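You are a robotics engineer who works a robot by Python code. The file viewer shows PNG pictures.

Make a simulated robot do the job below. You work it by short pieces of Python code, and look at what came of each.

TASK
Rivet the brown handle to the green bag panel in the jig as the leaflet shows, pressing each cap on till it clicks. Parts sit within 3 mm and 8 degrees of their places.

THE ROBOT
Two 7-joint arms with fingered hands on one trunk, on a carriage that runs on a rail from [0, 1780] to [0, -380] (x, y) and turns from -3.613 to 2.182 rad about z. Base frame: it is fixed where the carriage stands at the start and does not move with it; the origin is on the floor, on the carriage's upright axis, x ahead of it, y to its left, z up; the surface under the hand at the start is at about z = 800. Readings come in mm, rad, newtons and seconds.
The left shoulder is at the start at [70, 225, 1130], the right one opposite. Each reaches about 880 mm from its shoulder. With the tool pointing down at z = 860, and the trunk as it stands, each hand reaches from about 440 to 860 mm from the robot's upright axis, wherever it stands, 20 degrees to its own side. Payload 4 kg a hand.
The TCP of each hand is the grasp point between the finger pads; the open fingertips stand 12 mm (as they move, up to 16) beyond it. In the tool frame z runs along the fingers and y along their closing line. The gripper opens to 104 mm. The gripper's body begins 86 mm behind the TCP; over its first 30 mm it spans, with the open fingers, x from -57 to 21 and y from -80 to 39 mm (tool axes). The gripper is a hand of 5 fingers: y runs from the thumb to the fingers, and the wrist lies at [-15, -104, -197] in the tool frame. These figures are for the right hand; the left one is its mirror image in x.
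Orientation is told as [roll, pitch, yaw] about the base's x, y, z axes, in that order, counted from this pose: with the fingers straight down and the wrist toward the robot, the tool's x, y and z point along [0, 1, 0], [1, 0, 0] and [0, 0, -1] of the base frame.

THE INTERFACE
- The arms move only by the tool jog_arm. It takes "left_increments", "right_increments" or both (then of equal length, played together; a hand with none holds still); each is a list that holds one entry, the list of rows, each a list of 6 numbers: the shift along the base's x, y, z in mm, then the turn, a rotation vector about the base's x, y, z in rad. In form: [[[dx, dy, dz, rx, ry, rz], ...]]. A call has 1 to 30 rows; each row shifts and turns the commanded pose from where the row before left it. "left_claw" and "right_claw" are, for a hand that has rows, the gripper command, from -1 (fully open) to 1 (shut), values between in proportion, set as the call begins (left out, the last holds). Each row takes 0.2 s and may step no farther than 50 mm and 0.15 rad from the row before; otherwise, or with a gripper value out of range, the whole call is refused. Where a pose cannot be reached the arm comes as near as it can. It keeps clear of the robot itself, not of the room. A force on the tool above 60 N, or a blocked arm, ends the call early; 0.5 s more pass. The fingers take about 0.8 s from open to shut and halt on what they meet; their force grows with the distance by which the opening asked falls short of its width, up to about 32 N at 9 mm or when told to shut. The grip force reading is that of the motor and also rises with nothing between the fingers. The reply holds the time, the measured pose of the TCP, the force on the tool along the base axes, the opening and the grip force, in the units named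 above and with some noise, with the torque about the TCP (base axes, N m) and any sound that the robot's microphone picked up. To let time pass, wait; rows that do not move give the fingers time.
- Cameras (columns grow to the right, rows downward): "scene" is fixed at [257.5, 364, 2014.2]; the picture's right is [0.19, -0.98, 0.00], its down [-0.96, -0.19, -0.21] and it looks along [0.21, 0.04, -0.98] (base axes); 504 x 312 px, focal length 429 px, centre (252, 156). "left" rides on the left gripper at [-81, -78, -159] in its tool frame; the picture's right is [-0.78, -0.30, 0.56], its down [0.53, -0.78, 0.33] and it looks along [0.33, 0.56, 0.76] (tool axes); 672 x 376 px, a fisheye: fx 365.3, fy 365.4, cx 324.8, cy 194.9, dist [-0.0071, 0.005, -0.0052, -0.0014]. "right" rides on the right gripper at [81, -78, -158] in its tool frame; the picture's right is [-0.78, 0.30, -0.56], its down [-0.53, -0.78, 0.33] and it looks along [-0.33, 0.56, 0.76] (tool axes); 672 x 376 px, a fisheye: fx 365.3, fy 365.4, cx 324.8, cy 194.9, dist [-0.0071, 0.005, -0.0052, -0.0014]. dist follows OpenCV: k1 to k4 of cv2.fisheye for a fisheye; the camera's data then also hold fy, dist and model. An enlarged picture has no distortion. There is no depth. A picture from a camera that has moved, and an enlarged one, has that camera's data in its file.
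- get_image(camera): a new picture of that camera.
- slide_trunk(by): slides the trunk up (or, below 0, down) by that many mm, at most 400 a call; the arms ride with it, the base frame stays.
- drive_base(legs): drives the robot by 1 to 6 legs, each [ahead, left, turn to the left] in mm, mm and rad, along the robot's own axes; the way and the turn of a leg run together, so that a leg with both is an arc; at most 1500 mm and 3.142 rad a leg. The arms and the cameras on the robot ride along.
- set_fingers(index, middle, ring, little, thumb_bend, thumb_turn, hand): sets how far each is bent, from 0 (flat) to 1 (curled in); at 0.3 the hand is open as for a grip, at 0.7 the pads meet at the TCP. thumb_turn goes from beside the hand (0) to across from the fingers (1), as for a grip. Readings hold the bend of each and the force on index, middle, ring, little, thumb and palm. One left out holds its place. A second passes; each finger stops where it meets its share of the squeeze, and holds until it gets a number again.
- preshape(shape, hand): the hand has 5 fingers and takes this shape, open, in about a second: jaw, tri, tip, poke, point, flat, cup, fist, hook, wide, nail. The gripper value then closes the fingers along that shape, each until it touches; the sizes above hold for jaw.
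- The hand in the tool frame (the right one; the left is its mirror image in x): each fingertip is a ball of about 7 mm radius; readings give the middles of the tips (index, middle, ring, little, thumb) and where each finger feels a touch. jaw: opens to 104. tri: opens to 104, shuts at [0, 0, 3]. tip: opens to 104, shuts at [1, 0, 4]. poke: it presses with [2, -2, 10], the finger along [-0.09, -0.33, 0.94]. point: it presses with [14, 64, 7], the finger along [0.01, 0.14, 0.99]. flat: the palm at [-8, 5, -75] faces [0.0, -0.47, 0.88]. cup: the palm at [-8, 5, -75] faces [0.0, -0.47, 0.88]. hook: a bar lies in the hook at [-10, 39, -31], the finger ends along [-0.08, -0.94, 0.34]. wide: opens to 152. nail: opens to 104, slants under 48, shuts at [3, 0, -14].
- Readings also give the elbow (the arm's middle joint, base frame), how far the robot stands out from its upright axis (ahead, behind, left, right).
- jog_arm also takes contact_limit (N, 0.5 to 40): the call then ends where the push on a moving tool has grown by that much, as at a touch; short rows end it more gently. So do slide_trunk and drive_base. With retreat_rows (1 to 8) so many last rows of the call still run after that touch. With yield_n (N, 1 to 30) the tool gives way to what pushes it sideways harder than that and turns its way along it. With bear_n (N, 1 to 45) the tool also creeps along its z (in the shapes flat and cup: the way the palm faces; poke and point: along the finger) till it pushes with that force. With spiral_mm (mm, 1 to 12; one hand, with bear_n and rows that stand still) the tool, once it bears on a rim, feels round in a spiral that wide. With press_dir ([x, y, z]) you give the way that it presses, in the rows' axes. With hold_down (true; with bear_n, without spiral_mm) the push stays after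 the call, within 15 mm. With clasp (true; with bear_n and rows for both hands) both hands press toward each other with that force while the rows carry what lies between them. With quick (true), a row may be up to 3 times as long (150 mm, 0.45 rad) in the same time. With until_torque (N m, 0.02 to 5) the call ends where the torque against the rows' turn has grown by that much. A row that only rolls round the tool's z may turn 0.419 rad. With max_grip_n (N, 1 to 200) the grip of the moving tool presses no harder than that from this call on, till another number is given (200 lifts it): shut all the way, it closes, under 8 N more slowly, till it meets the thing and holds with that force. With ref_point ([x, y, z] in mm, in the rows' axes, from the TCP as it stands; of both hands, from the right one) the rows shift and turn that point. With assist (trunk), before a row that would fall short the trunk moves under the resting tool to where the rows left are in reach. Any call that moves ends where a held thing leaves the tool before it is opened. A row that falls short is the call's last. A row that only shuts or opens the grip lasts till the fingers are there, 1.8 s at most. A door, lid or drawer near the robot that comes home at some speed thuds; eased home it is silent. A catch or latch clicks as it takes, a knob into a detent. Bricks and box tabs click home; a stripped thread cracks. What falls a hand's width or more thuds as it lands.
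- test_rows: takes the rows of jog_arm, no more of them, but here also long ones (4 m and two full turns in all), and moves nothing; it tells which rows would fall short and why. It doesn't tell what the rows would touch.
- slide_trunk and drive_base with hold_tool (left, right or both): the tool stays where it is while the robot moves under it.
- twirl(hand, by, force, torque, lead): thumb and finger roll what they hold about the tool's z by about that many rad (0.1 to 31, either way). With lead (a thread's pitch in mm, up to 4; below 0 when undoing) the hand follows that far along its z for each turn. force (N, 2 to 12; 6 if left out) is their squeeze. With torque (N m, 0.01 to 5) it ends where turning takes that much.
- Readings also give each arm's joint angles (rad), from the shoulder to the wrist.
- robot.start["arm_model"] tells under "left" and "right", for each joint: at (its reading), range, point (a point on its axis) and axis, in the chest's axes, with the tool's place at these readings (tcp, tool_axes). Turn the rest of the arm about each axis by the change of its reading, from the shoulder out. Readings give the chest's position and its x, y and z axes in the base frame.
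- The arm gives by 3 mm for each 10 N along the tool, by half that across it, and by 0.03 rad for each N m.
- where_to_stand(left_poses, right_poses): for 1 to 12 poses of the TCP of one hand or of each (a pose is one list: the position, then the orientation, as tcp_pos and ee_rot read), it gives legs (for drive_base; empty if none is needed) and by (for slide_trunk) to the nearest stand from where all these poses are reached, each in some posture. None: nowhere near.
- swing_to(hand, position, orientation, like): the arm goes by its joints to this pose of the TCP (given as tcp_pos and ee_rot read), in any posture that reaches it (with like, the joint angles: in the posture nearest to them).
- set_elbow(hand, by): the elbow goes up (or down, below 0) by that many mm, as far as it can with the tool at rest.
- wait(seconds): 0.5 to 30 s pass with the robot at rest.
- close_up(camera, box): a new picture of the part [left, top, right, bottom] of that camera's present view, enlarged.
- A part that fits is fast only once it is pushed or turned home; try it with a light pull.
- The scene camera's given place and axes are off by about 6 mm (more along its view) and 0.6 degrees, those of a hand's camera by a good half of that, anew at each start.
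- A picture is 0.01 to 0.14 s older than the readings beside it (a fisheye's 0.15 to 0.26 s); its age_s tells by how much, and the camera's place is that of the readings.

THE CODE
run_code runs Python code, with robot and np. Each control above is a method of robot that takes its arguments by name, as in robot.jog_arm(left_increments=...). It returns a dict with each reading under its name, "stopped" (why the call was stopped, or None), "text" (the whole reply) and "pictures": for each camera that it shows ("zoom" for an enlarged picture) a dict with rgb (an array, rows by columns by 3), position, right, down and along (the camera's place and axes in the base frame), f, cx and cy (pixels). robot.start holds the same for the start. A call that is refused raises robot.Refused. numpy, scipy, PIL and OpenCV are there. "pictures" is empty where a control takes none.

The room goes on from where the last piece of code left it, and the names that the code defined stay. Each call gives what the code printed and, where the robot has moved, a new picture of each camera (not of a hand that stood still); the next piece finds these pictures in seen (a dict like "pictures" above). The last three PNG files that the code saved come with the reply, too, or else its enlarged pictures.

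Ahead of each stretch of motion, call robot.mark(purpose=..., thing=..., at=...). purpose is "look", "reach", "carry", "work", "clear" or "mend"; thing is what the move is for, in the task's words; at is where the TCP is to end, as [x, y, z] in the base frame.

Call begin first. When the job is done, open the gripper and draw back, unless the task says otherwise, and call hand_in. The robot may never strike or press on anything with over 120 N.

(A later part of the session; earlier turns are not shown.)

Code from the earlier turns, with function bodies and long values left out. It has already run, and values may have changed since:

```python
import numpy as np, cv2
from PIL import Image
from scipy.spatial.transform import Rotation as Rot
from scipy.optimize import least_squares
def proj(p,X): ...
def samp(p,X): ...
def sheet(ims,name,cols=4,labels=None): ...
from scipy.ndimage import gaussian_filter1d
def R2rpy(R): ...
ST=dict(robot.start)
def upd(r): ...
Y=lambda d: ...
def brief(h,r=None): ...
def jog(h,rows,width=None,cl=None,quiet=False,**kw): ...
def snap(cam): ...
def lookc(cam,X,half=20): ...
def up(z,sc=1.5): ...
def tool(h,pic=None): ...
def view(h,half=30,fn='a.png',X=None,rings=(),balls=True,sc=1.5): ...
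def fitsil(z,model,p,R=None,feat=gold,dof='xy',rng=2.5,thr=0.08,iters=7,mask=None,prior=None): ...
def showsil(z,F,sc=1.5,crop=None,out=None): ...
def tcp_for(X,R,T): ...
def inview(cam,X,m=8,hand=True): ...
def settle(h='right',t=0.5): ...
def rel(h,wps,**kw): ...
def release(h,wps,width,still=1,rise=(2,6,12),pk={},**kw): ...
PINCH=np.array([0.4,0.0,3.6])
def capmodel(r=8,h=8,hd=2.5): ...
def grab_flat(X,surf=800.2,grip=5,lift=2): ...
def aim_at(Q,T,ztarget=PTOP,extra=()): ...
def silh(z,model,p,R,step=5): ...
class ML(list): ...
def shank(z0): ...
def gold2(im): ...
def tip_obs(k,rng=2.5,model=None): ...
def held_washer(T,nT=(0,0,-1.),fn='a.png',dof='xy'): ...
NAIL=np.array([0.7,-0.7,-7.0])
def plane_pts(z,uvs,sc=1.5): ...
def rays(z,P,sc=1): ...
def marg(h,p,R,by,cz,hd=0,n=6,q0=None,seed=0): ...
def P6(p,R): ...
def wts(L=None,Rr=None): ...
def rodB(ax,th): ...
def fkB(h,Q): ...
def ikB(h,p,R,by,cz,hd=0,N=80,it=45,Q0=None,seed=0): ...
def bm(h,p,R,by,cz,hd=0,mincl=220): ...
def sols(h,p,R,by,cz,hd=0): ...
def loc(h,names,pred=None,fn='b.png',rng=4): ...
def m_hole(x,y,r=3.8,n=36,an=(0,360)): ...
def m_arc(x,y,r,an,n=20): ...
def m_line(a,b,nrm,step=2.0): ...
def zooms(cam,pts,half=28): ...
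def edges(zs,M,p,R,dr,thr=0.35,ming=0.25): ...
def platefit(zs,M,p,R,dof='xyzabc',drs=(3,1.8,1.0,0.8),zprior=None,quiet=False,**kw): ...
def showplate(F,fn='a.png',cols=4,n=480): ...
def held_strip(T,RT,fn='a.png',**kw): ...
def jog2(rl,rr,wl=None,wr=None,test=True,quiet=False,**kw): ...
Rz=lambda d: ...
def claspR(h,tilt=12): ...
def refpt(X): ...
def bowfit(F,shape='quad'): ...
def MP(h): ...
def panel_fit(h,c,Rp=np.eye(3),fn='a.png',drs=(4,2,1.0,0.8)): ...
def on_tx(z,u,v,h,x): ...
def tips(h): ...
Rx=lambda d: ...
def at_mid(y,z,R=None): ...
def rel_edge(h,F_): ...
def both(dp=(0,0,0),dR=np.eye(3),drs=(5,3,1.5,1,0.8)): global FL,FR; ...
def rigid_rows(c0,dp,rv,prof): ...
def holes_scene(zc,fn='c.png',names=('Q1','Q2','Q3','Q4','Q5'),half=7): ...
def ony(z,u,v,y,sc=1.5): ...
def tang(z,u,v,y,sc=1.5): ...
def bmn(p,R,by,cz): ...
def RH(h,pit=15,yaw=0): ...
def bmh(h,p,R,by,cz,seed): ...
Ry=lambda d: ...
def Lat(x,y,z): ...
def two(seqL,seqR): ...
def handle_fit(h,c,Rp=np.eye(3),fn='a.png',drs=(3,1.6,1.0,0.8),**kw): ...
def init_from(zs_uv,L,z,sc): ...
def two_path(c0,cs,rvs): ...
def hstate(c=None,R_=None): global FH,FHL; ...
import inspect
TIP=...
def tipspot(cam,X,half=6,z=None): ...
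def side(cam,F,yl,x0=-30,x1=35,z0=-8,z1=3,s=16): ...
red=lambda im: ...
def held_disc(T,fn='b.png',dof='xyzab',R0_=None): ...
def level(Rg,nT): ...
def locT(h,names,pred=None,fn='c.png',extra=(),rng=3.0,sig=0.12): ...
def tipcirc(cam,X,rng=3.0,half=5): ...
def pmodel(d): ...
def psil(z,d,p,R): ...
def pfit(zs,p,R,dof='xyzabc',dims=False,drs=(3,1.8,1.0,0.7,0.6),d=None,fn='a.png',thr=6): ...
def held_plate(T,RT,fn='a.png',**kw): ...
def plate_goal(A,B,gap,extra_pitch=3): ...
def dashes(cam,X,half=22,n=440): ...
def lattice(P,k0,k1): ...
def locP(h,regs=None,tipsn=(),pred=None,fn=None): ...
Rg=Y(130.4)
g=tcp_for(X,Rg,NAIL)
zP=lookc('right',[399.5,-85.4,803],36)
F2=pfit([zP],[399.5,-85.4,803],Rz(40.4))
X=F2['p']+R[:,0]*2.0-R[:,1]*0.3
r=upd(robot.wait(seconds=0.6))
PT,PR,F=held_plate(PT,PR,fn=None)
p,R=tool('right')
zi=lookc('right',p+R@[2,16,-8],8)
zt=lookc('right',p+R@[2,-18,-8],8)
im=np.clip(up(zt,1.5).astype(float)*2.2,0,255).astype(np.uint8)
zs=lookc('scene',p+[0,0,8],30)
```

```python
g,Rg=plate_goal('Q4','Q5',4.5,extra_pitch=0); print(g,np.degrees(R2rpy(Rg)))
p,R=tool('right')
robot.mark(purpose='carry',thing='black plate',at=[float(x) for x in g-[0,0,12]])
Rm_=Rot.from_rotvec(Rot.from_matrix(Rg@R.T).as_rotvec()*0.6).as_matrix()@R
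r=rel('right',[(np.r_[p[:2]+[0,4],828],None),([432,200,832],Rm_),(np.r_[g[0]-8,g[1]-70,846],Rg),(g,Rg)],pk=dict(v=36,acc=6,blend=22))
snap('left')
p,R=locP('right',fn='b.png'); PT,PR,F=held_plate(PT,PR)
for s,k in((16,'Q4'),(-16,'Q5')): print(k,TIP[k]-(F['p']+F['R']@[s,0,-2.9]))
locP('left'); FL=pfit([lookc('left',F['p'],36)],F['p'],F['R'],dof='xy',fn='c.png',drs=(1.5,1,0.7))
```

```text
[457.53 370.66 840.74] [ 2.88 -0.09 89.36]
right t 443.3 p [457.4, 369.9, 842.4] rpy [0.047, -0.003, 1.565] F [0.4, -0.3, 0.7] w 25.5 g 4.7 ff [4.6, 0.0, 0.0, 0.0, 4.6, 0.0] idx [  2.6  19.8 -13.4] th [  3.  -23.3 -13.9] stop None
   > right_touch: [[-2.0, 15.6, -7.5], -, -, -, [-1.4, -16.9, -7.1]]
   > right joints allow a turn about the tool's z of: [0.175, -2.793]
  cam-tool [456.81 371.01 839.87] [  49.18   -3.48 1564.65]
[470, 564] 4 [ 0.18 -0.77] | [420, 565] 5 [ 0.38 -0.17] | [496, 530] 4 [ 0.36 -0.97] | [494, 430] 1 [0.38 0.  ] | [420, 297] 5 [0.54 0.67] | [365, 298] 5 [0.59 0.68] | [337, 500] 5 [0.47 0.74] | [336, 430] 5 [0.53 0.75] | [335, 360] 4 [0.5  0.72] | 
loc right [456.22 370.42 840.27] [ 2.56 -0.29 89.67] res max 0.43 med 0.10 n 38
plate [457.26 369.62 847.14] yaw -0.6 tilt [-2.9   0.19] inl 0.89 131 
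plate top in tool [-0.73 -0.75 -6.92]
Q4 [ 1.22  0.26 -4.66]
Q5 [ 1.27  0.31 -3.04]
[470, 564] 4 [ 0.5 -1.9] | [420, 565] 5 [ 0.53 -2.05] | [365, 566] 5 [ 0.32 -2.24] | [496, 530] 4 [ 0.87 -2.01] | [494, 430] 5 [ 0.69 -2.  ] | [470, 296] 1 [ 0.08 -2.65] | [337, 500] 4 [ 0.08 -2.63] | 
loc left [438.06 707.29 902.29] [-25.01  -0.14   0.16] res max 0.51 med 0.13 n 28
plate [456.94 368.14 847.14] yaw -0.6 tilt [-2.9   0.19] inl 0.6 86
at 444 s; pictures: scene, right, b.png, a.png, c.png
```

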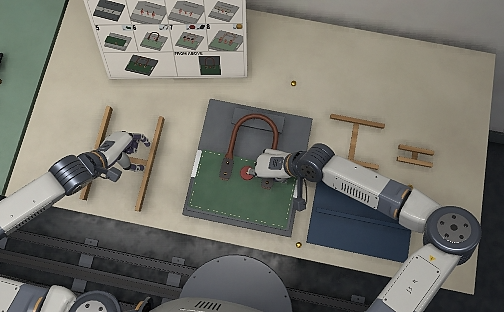

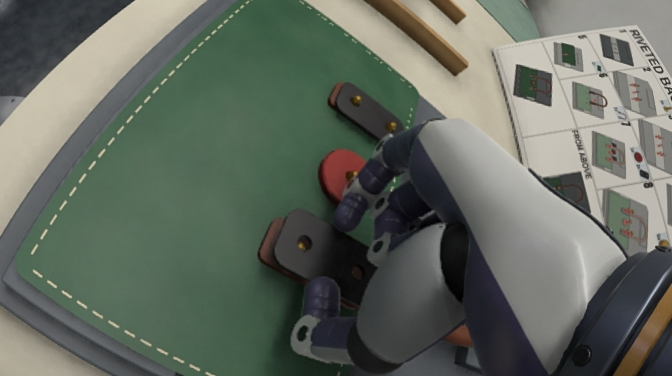

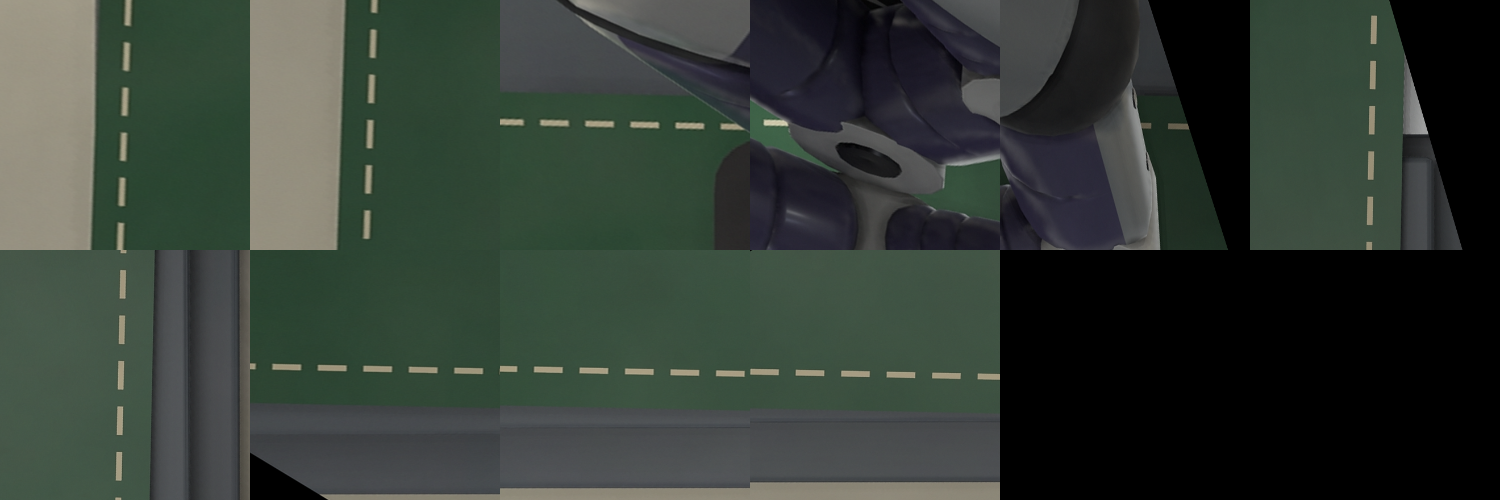

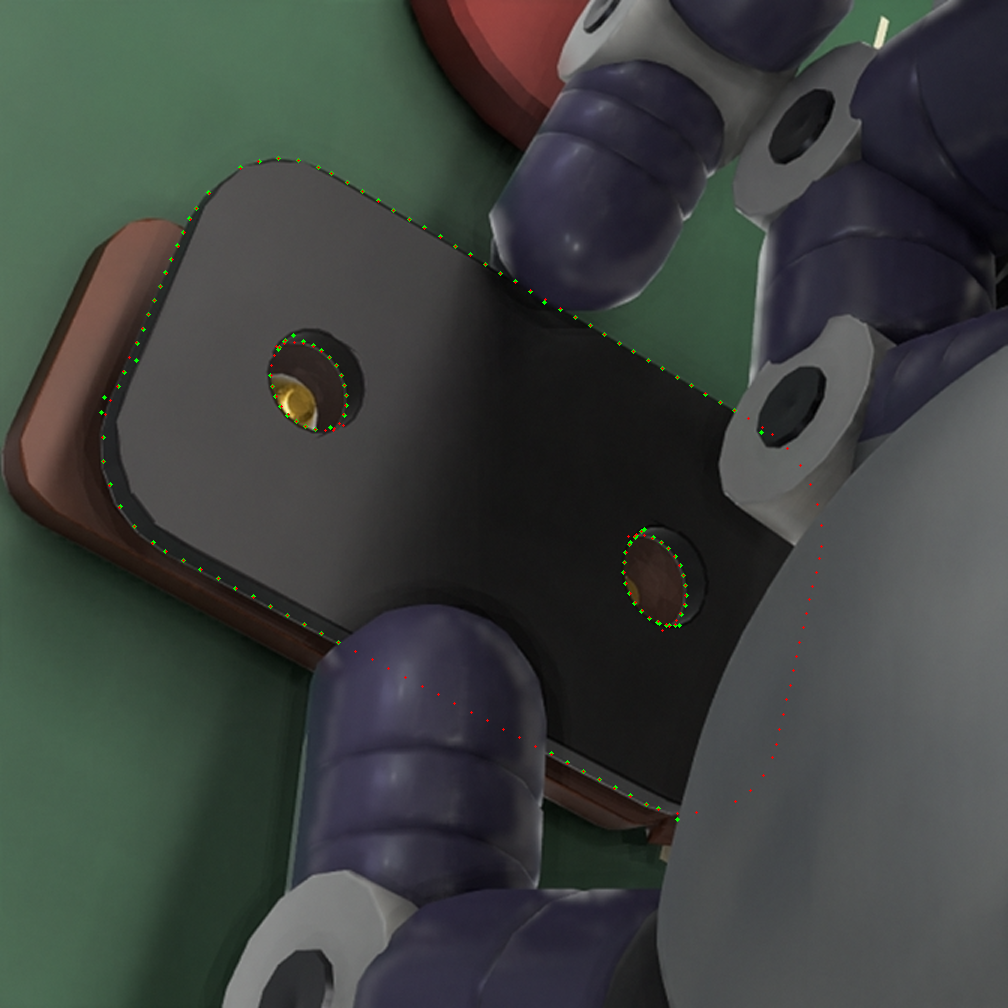

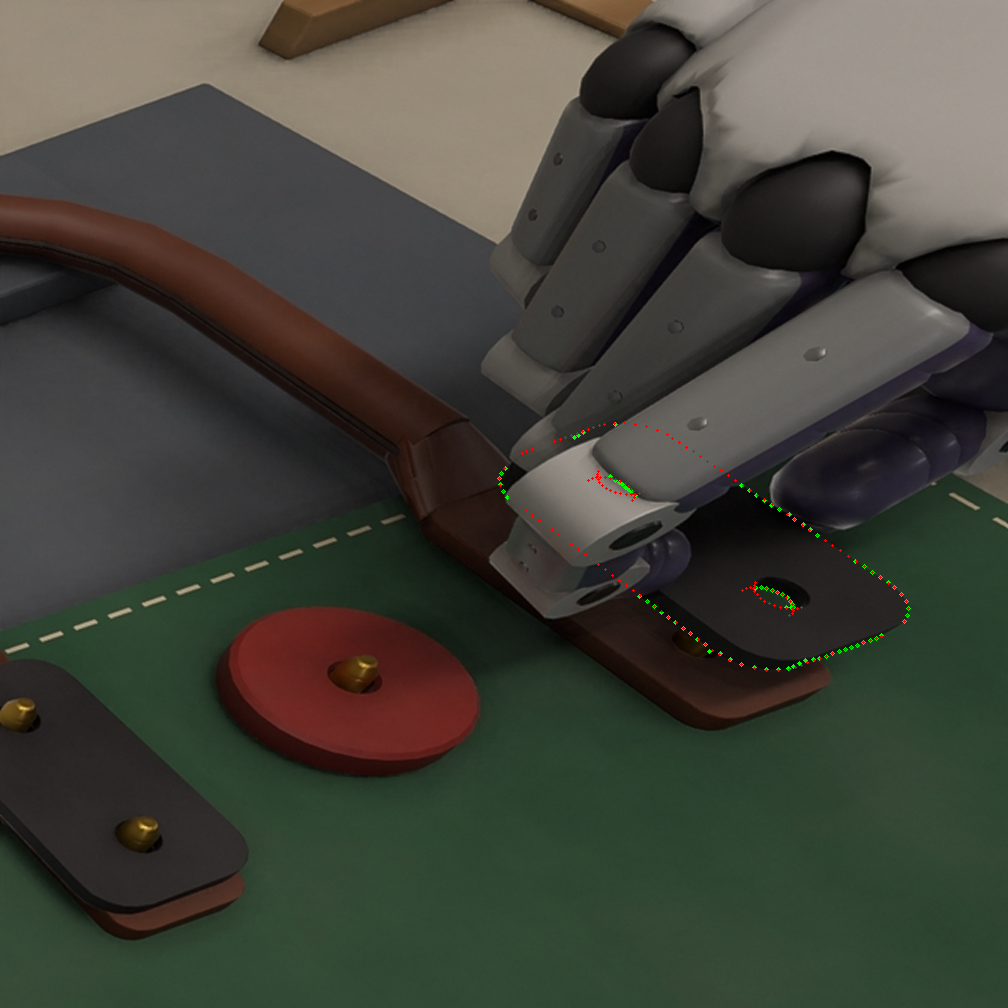

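```python
p,R=tool('right'); c=np.array([456.95,369.3,847.9])
rows=[[0.8,0.3,-0.5,0,np.radians(1.2),0]]*2+[[0,0,-1.5,0,0,0]]+[[0,0,-2.05,0,0,0]]*5
robot.mark(purpose='carry',thing='black plate',at=[float(x) for x in p+[1.6,0.6,-12.7]])
r=jog('right',rows,contact_limit=2,ref_point=[float(x) for x in c-p]); settle(); snap('left'); snap('scene')
p,R=locP('right'); PT,PR,F=held_plate(PT,PR)
view('left',half=55,fn='c.png',X=[460,420,838],balls=False)
```

```text
right t 445.7 p [457.7, 370.7, 829.5] rpy [0.086, -0.006, 1.564] F [0.1, 0.1, 0.4] w 26.0 g 4.7 ff [6.0, 0.0, 0.0, 0.1, 5.9, 0.0] idx [  3.5  20.5 -14.3] th [  2.3 -23.1 -13.9] stop None
   > right_touch: [[-1.3, 14.8, -7.6], -, -, -, [-1.7, -16.8, -6.1]]
   > right joints allow a turn about the tool's z of: [0.175, -2.618]
[470, 564] 5 [0.8  0.64] | [420, 565] 5 [0.66 0.87] | [496, 530] 5 [1.33 0.16] | [420, 297] 5 [ 0.85 -0.27] | [365, 298] 5 [ 0.68 -0.27] | [337, 500] 5 [0.29 0.69] | [336, 430] 5 [0.44 0.22] | [335, 360] 5 [ 0.54 -0.08] | 
loc right [456.78 371.87 828.57] [ 4.89 -0.29 89.63] res max 0.41 med 0.10 n 40
plate [458.09 371.05 836.07] yaw 0.7 tilt [-0.83 -0.74] inl 0.7 123 
plate top in tool [-0.67 -0.77 -7.59]
at 446 s; pictures: scene, right, a.png, c.png
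```

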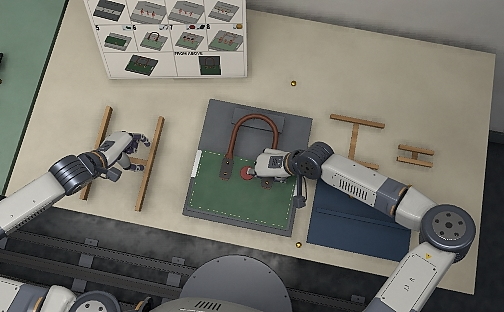

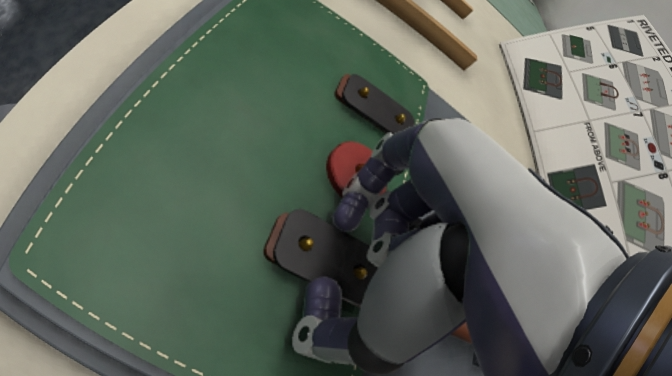

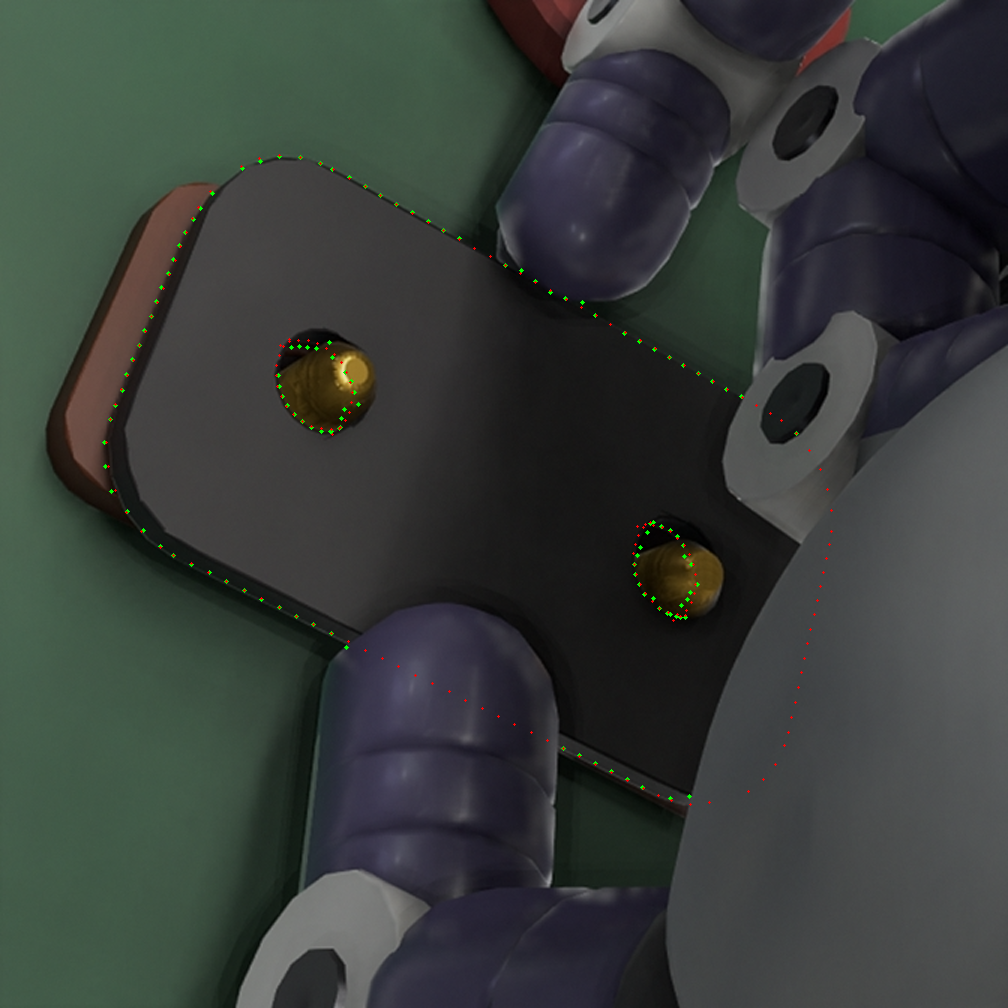

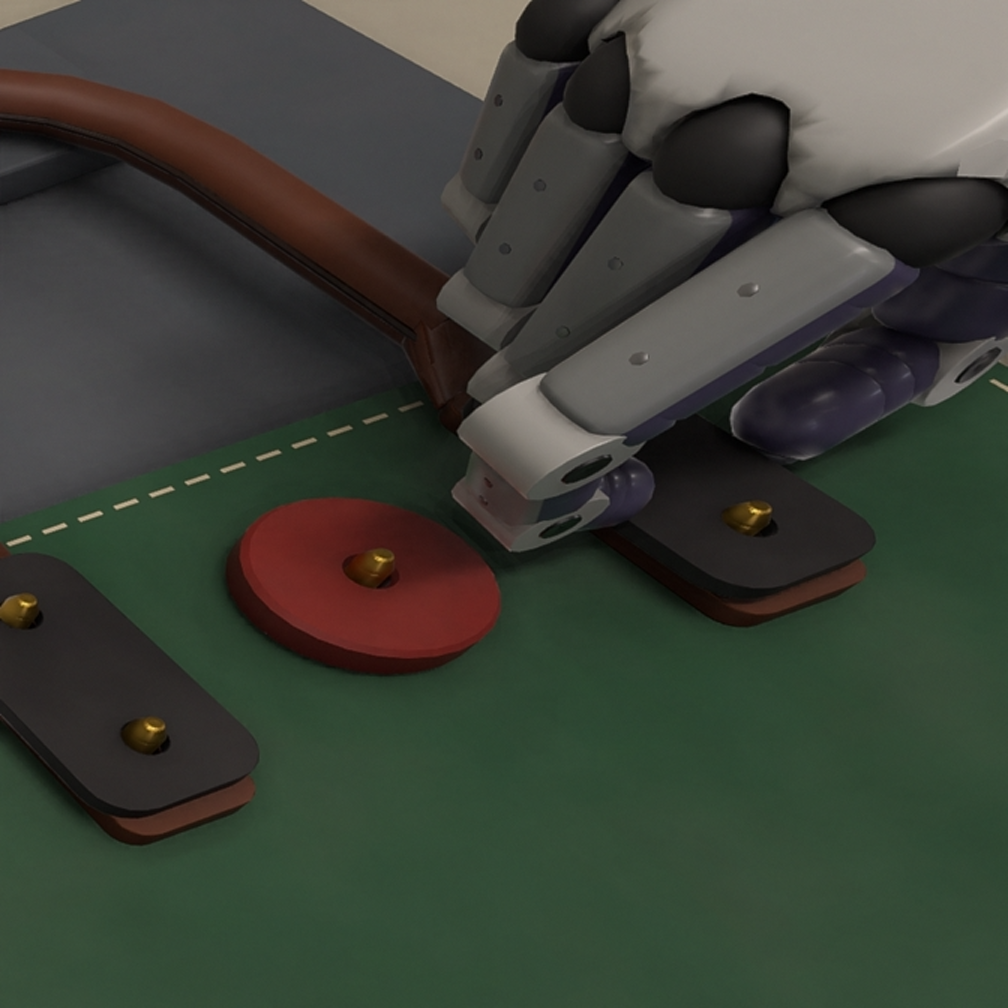

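```python
CAPM=capmodel(8,8,1.8)
CP={'C1':[759,350,800],'C2':[459.4,127.6,808],'C3':[293.5,250.5,800],'C4':[460,-110,800]}
ims=[]
for k in CP:
    z=lookc('scene',np.array(CP[k])+[0,0,5],16)
    try:
        F_=fitsil(z,CAPM,CP[k],feat=gold2,rng=2.5,thr=0.03); print(k,F_['p'],round(F_['inl'],2),F_['med']); ims.append(showsil(z,F_,1.5,1.5,400))
        if F_['med']<0.25: CP[k]=F_['p']
    except Exception as e: print(k,'hidden')
sheet(ims,'a.png',4)
print(PINCH)
for k,X in(('C1',[759,350,811]),('C2',[459,128,819]),('C3',[293,251,811]),('C4',[460,-110,811]),('C5',[515,-31,811]),('Q1',[476,490,847]),('Q5',[443,370,847])):
    print(k,[(yaw,round(float(bmn(np.array(X,float),Y(yaw),397,1193)[0]),2)) for yaw in(0,30,60,90,120,150)])
```

```text
C1 [759.24 349.97 800.  ] 0.36 0.09136560043982853
C2 [459.54 126.72 808.  ] 0.29 0.1143351667179112
C3 [294.44 248.87 800.  ] 0.35 0.06755898823974757
numpy/_core/fromnumeric.py:3860: RuntimeWarning: Mean of empty slice.
  return _methods._mean(a, axis=axis, dtype=dtype,
numpy/_core/_methods.py:144: RuntimeWarning: invalid value encountered in scalar divide
  ret = ret.dtype.type(ret / rcount)
C4 [ 460. -110.  800.] 0.0 nan
[0.4 0.  3.6]
C1 [(0, 0.48), (30, 0.51), (60, -1.0), (90, -1.0), (120, -1.0), (150, -1.0)]
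C2 [(0, 0.33), (30, 0.44), (60, 0.61), (90, 0.81), (120, 0.74), (150, 0.5)]
C3 [(0, -1.0), (30, -1.0), (60, 0.06), (90, 0.2), (120, 0.34), (150, 0.45)]
C4 [(0, 0.75), (30, 0.96), (60, 0.87), (90, 0.62), (120, 0.38), (150, 0.25)]
C5 [(0, 0.72), (30, 0.91), (60, 0.97), (90, 0.69), (120, 0.42), (150, 0.26)]
Q1 [(0, 0.49), (30, 0.66), (60, 0.74), (90, 0.71), (120, 0.59), (150, 0.41)]
Q5 [(0, 0.39), (30, 0.37), (60, 0.47), (90, 0.65), (120, 0.86), (150, 0.63)]
at 446 s; pictures: a.png
```

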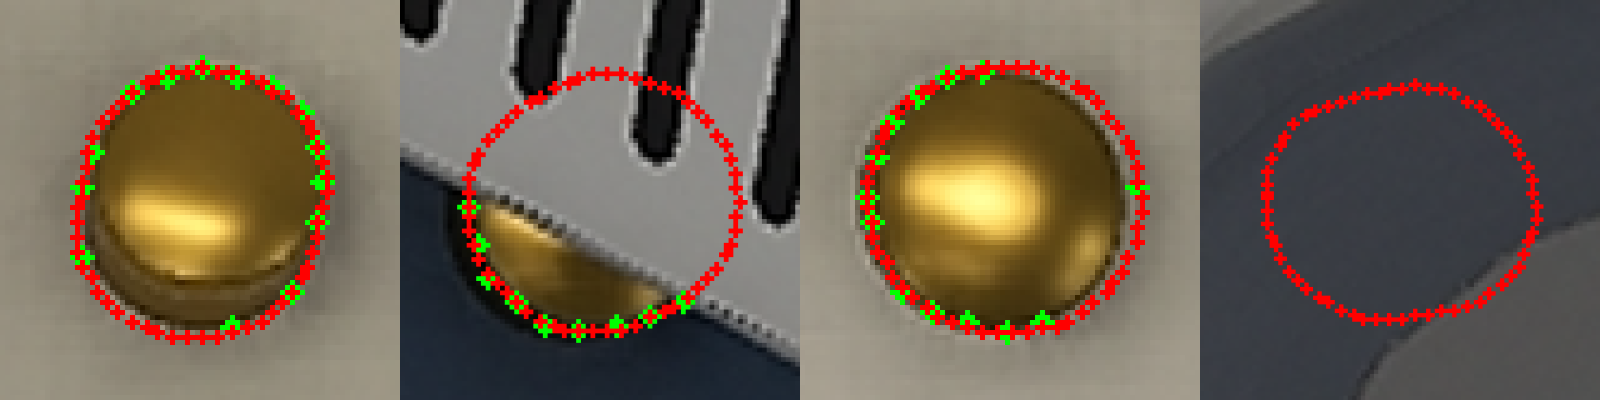

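```python
CP['C2']=np.array([459.4,127.6,808.]); CP['C4']=np.array([461,-111.9,800.]); CP['C3']=np.array([294.2,249.5,800.])
robot.mark(purpose='clear',thing='black plate',at=[459,370,862])
p,R=tool('right'); Rg=Y(70)
robot.mark(purpose='reach',thing='cap',at=[459.4,127.6,819.5])
r=release('right',[(np.r_[p[:2],866],None),([459.5,127.6,868],Rg)],35,still=2,rise=(3,8,12),pk=dict(v=48,acc=13,blend=26))
r=upd(robot.preshape(shape='tip',hand='right')); snap('right'); snap('left')
z=lookc('right',CP['C2']+[0,0,5],20); zC2b=z; F=fitsil(z,CAPM,CP['C2'],feat=gold2,rng=3.5,thr=0.04); print(F['p'],F['inl']); Image.fromarray(showsil(z,F)).save('a.png')
view('left',half=70,fn='c.png',X=[459,430,835],balls=False)
z=lookc('scene',[459,430,835],60); Image.fromarray(up(z,2.5)).save('b.png')
```

```text
right t 450.4 p [462.1, 125.0, 870.5] rpy [0.002, 0.004, 1.217] F [-1.1, -0.4, 0.2] w 34.6 g 0.0 ff [0.1, 0.0, 0.0, 0.0, 0.0, 0.0] idx [  1.3  23.9 -14.1] th [  2.7 -25.1 -15. ] stop None
   > right joints allow a turn about the tool's z of: [0.349, -2.793]
  cam-tool [460.23 125.62 869.13] [   4.18    4.26 1215.16]
[457.88 127.55 808.  ] 0.41414141414141414
at 452 s; pictures: scene, right, a.png, c.png, b.png
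```

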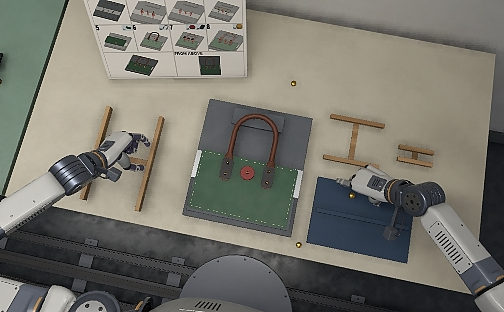

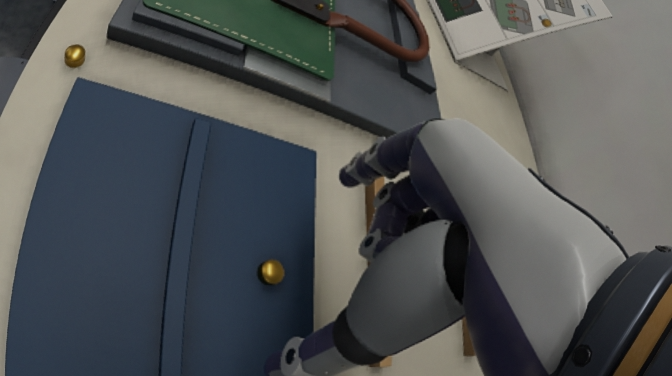

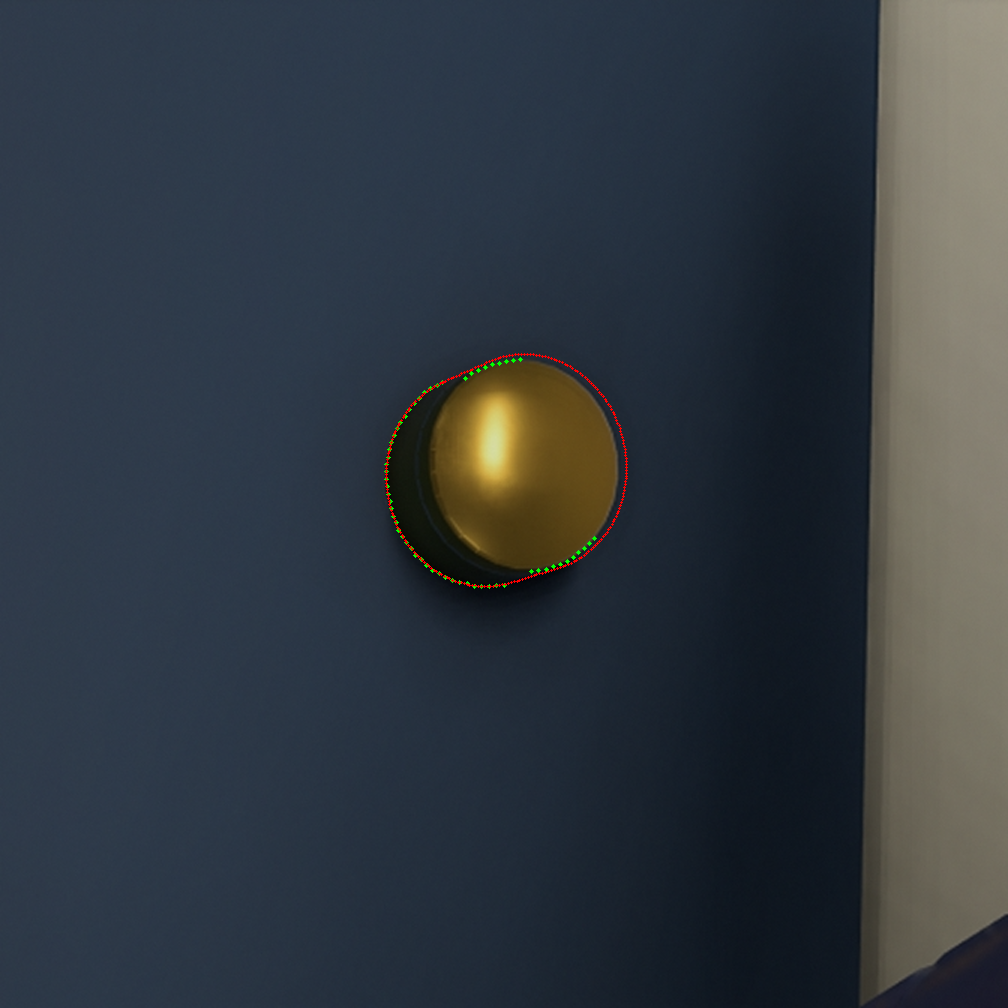

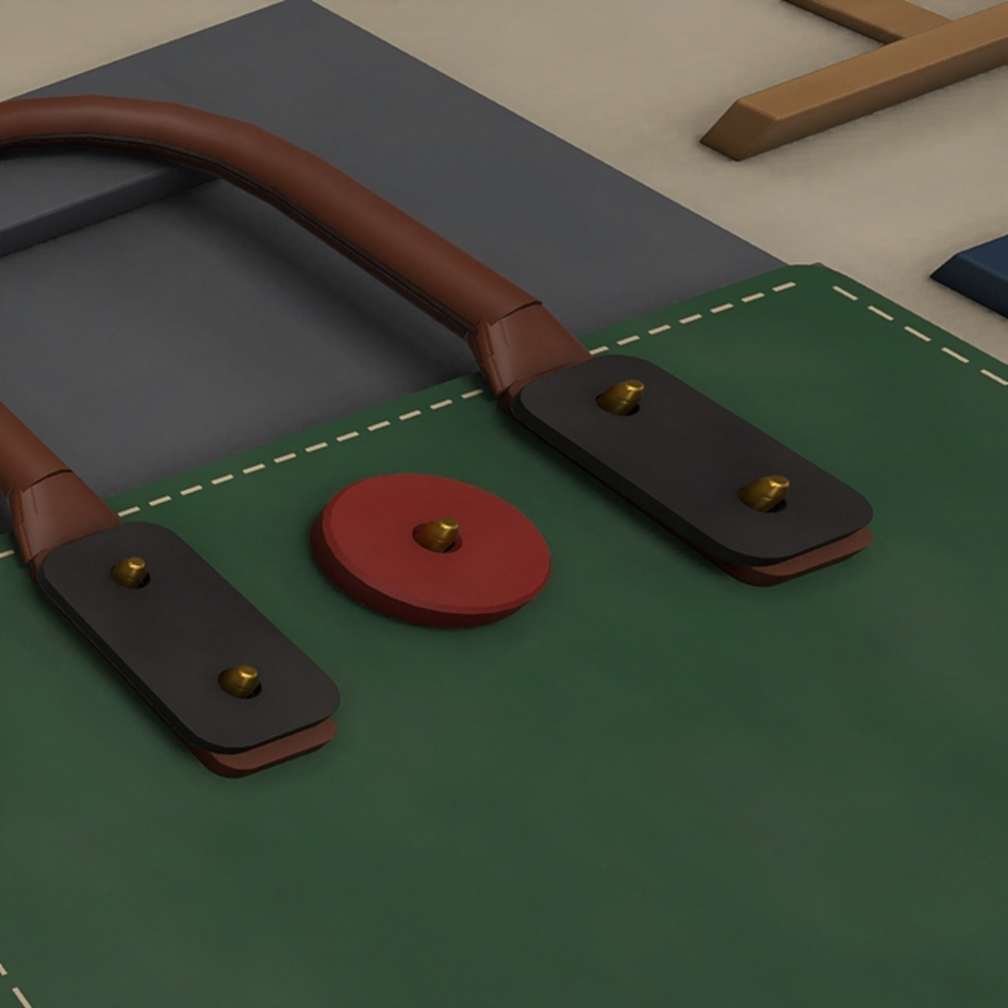

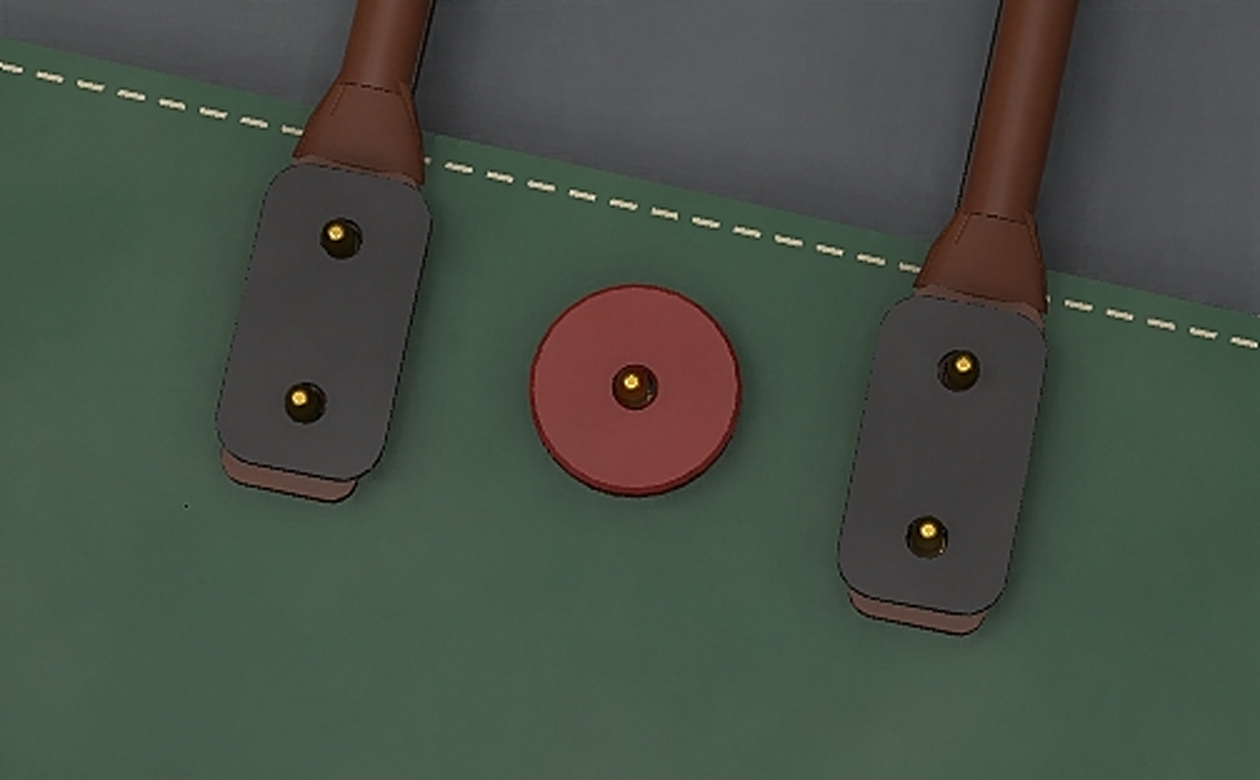

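```python
snap('scene')
for k in TIP:
    z,P,r_,im=tipspot('scene',TIP[k]); print(k,P-TIP[k],round(r_,2)); TIP[k]=P+[0.06,-0.04,0]
CH=8.0
def capfit(zs,p,R=None,dof='xy',h=None,freeh=False,drs=(2.5,1.5,0.9,0.6,0.5),fn='a.png',masks=None,quiet=False,crop=2.0,zprior=None):
    """p: centre of the open (bottom) face, R[:,2]: toward the dome"""
    p=np.array(p,float); p0=p.copy(); R=np.eye(3) if R is None else R; h=h or CH; idx=['xyzab'.index(c) for c in dof]
    th=np.linspace(0,2*np.pi,72,endpoint=False); U=np.c_[np.cos(th),np.sin(th),0*th]
    for dr in drs:
        obs=[]; rs=np.linspace(-dr,dr,61)
        for j,z in enumerate(zs):
            N=U@R.T; v=z['position']-p; v/=np.linalg.norm(v); ax=v@R[:,2]; vp=v-ax*R[:,2]; sn=np.linalg.norm(vp); near=N@vp/sn
            for lev in(0,1):
                front=(lev==1)==(ax>0)
                sel=np.ones(72,bool) if front else near>0.25
                if front and lev==1 and sn>0.8: sel=near>-0.5
                if not front and sn<0.15: continue
                X=p+R[:,2]*h*lev+8*N[sel]; P=X[:,None]+N[sel][:,None]*rs[None,:,None]; im=np.sqrt(samp(z,P).astype(float))
                g=np.linalg.norm(np.gradient(gaussian_filter1d(im,max(0.8,0.08/(rs[1]-rs[0])),axis=1,mode='nearest'),axis=1),axis=2)/(rs[1]-rs[0]); k=g.argmax(1)
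                ok=(g.max(1)>1.5)&(k>1)&(k<59)
                if masks is not None: ok&=masks(z,X)
                T=P[np.arange(len(P)),k][ok]; D=T-z['position']; obs.append((j,lev,D/np.linalg.norm(D,axis=1)[:,None],abs(ax)))
        def ap(q):
            e=np.zeros(5); e[idx]=q[:len(idx)]; return p+e[:3],Rot.from_rotvec(R@[e[3],e[4],0]).as_matrix()@R,h+(q[-1] if freeh else 0)
        def f(q):
            pp,RR,hh=ap(q); n=RR[:,2]; out=[]
            for j,lev,D,ax in obs:
                c=pp+n*hh*lev; o=zs[j]['position']; Pp=o+D*(((c-o)@n)/(D@n))[:,None]-c; rr=np.linalg.norm(Pp,axis=1)
                w=np.sqrt(1/(1+(((Pp/rr[:,None])*D).sum(1)/(D@n))**2)); out.append((rr-8)*w)
            if zprior: out.append([(pp[2]-p0[2])/zprior*0.1])
            return np.concatenate(out)
        s=least_squares(f,np.zeros(len(idx)+freeh),loss='cauchy',f_scale=0.08*max(1,dr),x_scale=np.r_[np.array([1,1,1,.05,.05])[idx],np.ones(int(freeh))]); p,R,h=ap(s.x)
    ims=[]
    for j,z in enumerate(zs):
        im=up(z,1.5)
        for jj,lev,D,ax in obs:
            if jj==j and len(D):
                for u in proj(z,z['position']+200*D)*1.5: cv2.circle(im,(int(u[0]),int(u[1])),2,(0,255,0),-1)
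        Us=np.r_[proj(z,p+8*U@R.T),proj(z,p+R[:,2]*h+8*U@R.T)]*1.5
        for u in Us: cv2.circle(im,(int(u[0]),int(u[1])),1,(255,0,0),-1)
        c=(Us.min(0)+Us.max(0))/2; s_=int((Us.max(0)-Us.min(0)).max()/2*crop)
        im=cv2.copyMakeBorder(im,s_,s_,s_,s_,cv2.BORDER_CONSTANT)[int(c[1]):int(c[1])+2*s_,int(c[0]):int(c[0])+2*s_]; ims.append(cv2.resize(im,(800,800),interpolation=cv2.INTER_CUBIC))
    if fn: sheet(ims,fn,len(ims))
    F=dict(p=p,R=R,h=h,inl=float((np.abs(s.fun)<0.12).mean()),n=len(s.fun),tilt=np.degrees(R[:2,2]))
    if not quiet: print('cap',p,'tilt',F['tilt'],'h %.2f inl %.2f n %d'%(h,F['inl'],F['n']))
    return F
F=capfit([zC2b],[457.6,127.5,808],freeh=True); F=capfit([zC2b],F['p'],h=F['h'],dof='xyz',freeh=True,drs=(0.8,0.5,0.5))
z3=lookc('right',CP['C3']+[0,0,5],20); F3=capfit([z3],CP['C3'],freeh=True,fn='b.png',drs=(4,2.5,1.5,0.9,0.6))
```

```text
Q1 [-0.05  0.04  0.  ] 1.32
Q2 [-0.05 -0.39  0.  ] 1.26
Q3 [-0.02 -0.03  0.  ] 1.24
Q4 [-0.07  0.07  0.  ] 1.29
Q5 [-0.07  0.05  0.  ] 1.27
cap [457.84 127.53 808.  ] tilt [0. 0.] h 6.75 inl 0.52 n 103
cap [460.87 128.98 800.69] tilt [0. 0.] h 8.11 inl 0.93 n 103
cap [294.15 248.97 800.  ] tilt [0. 0.] h 6.89 inl 0.54 n 102
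at 452 s; pictures: a.png, b.png
```

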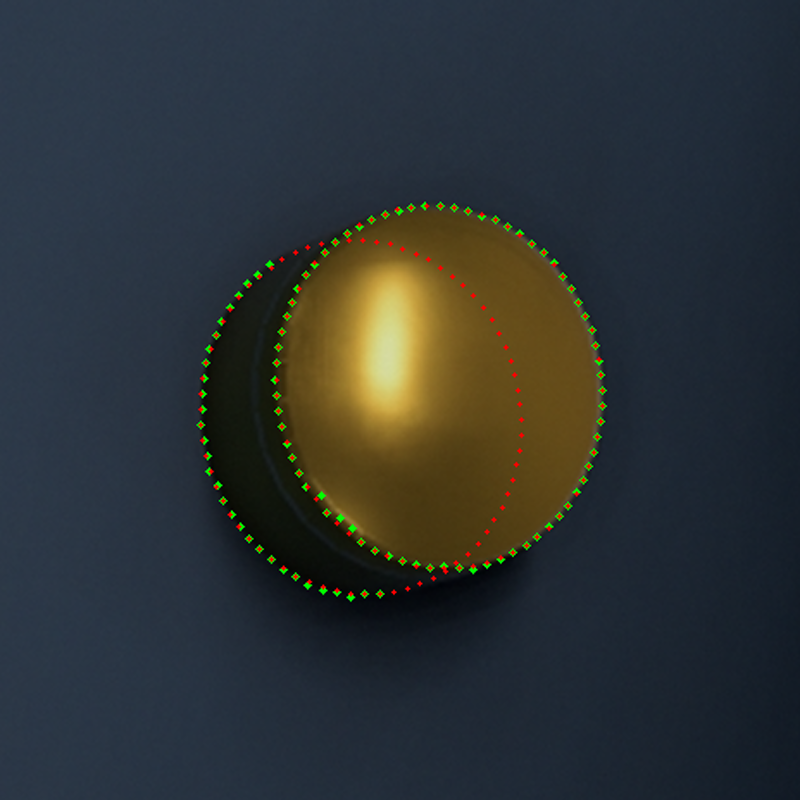

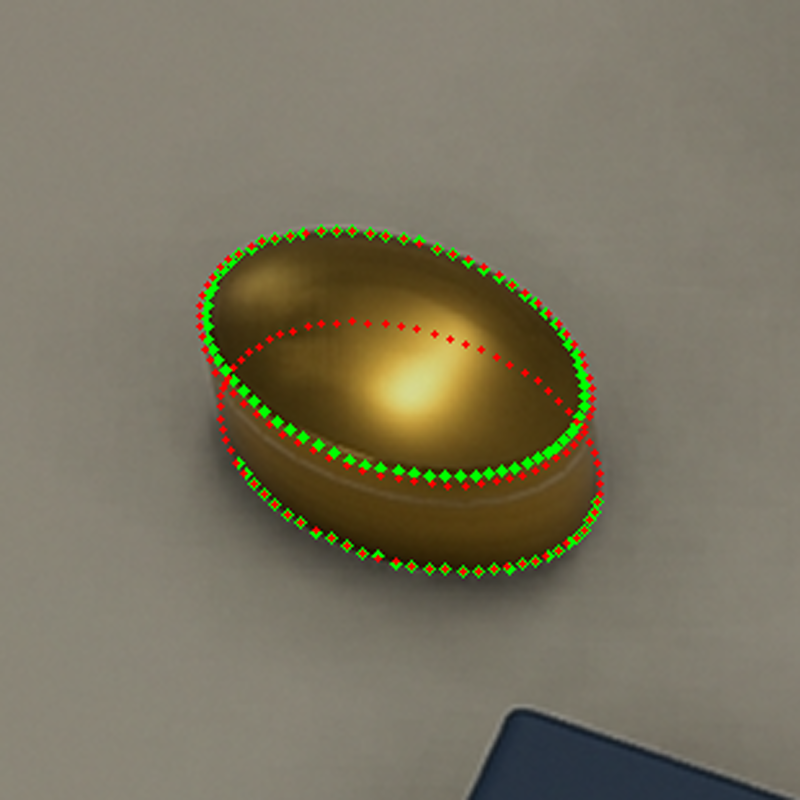

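```python
src=inspect.getsource(capfit)
src=src.replace("X=p+R[:,2]*h*lev+8*N[sel]","X=p+R[:,2]*h*lev+CR[lev]*N[sel]").replace("out.append((rr-8)*w)","out.append((rr-CR[lev])*w)").replace("proj(z,p+8*U@R.T),proj(z,p+R[:,2]*h+8*U@R.T)","proj(z,p+CR[0]*U@R.T),proj(z,p+R[:,2]*h+CR[1]*U@R.T)")
exec(src); CAPSRC=src
for rb in(8.0,7.85):
  for rt in(7.5,7.6,7.7,7.8):
    CR=[rb,rt]; print(rb,rt,end=' ')
    F=capfit([zC2b],[457.8,127.5,808],freeh=True,drs=(1,0.6,0.5),fn=None,quiet=True); F3=capfit([z3],[294.15,249,800],freeh=True,drs=(1,0.6,0.5),fn=None,quiet=True); print(F['p'],round(F['h'],2),round(F['inl'],2),F3['p'],round(F3['h'],2),round(F3['inl'],2))
# side profile, from the most oblique views
def profile(z,c,s=40):
    v=z['position']-c; v[2]=0; v/=np.linalg.norm(v); t=np.array([-v[1],v[0],0])
    a,b=np.meshgrid(np.arange(-10,10,1/s),np.arange(13,-2,-1/s)); rr=8
    X=c+a[...,None]*t+np.sqrt(np.maximum(rr*rr-a*a,0))[...,None]*v+b[...,None]*[0,0,1]
    im=np.clip(samp(z,X).astype(float)*1.7,0,255).astype(np.uint8).copy()
    for zz in range(-1,13): vv=int((13-zz)*s); cv2.line(im,(0,vv),(30,vv),(255,255,0),1); cv2.putText(im,str(zz),(32,vv+4),0,0.4,(255,255,0),1)
    return im
sheet([profile(z3,F3['p']),profile(zC2b,F['p'])],'a.png',2)
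zl1=lookc('left',CP['C1']+[0,0,5],10); Image.fromarray(up(zl1,3)[600:1400,600:1400]).save('b.png')
```

```text
8.0 7.5 [457.83 127.52 808.  ] 7.72 0.58 [294.17 248.97 800.  ] 7.55 0.69
8.0 7.6 [457.82 127.53 808.  ] 7.54 0.63 [294.16 248.96 800.  ] 7.4 0.72
8.0 7.7 [457.82 127.53 808.  ] 7.28 0.94 [294.16 248.97 800.  ] 7.28 0.95
8.0 7.8 [457.84 127.53 808.  ] 7.18 0.95 [294.15 248.98 800.  ] 7.2 0.87
7.85 7.5 [457.65 127.46 808.  ] 8.06 0.57 [294.24 248.78 800.  ] 7.78 0.67
7.85 7.6 [457.64 127.47 808.  ] 7.86 0.67 [294.23 248.77 800.  ] 7.62 0.74
7.85 7.7 [457.65 127.46 808.  ] 7.62 0.94 [294.23 248.78 800.  ] 7.51 0.97
7.85 7.8 [457.67 127.46 808.  ] 7.52 0.93 [294.22 248.79 800.  ] 7.42 0.82
at 452 s; pictures: a.png, b.png
```

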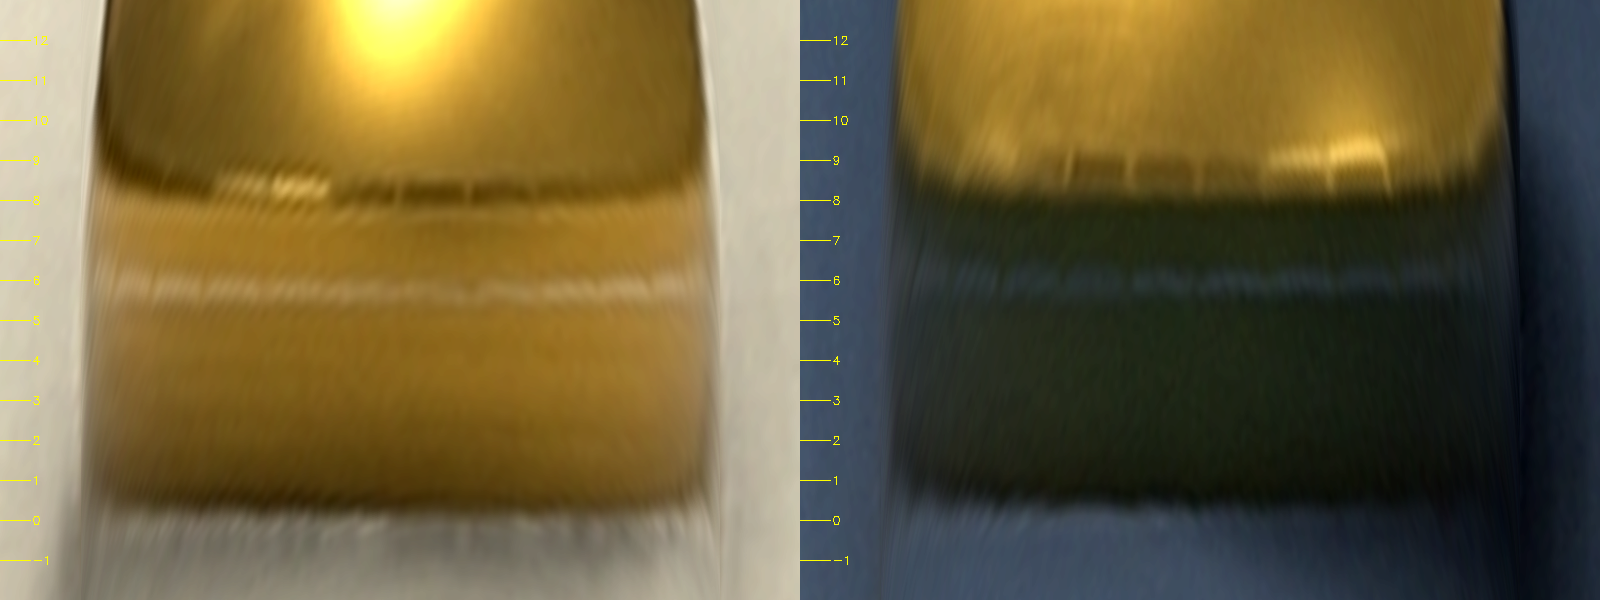

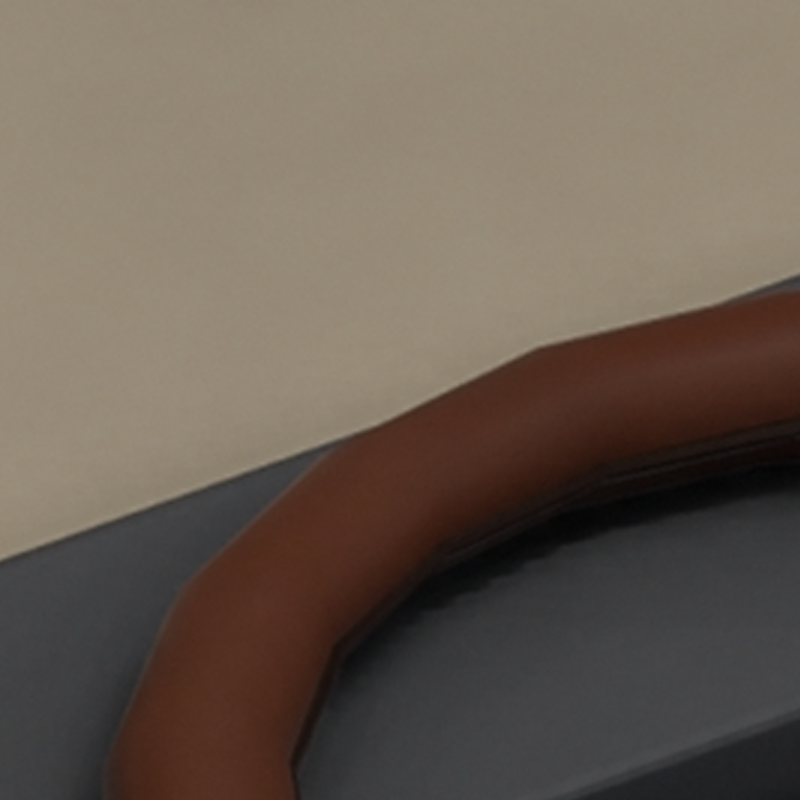

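```python
CR=[8.0,7.73]; CH=7.25
TT=np.array([0.4,0,11.0])
p,R=tool('right'); Rg=Y(70); g=tcp_for([457.83,127.53,808+3.5],Rg,TT)
robot.mark(purpose='reach',thing='cap',at=[float(x) for x in g-[0,0,3.5]])
r=rel('right',[(np.r_[g[:2],g[2]+14],Rg),(g,Rg)],width=28,max_grip_n=200,pk=dict(v=16,acc=5,blend=8))
p,R=tool('right'); z=lookc('right',[457.8,127.5,812],24); F=capfit([z],[457.8,127.5,808],crop=3.2); F_=capfit([z],F['p'],dof='xyz',fn=None,drs=(0.8,0.5))
print('in tool',(F['p']-p)@R,(F_['p']-p)@R,ST['right_fingertips'][0],ST['right_fingertips'][4])
view('right',half=25,fn='b.png',X=[457.8,127.5,814])
```

```text
right t 453.7 p [458.5, 127.7, 821.5] rpy [0.002, 0.003, 1.224] F [0.1, -0.1, 0.0] w 27.5 g 0.0 ff [0.0, 0.0, 0.0, 0.0, 0.0, 0.1] idx [ 0.9 11.1  2.3] th [  0.4 -17.2   1.1] stop None
   > right joints allow a turn about the tool's z of: [0.175, -2.793]
  cam-tool [458.16 127.59 821.1 ] [   4.04    3.52 1224.62]
cap [458.51 124.77 808.  ] tilt [0. 0.] h 7.25 inl 0.94 n 102
cap [458.5  124.77 808.01] tilt [0. 0.] h 7.25 inl 0.94 n 102
in tool [-1.34 -2.49 13.1 ] [-1.33 -2.49 13.09] [0.0, 21.4, 3.8] [-1.5, -22.6, 3.3]
at 454 s; pictures: scene, right, a.png, b.png
```

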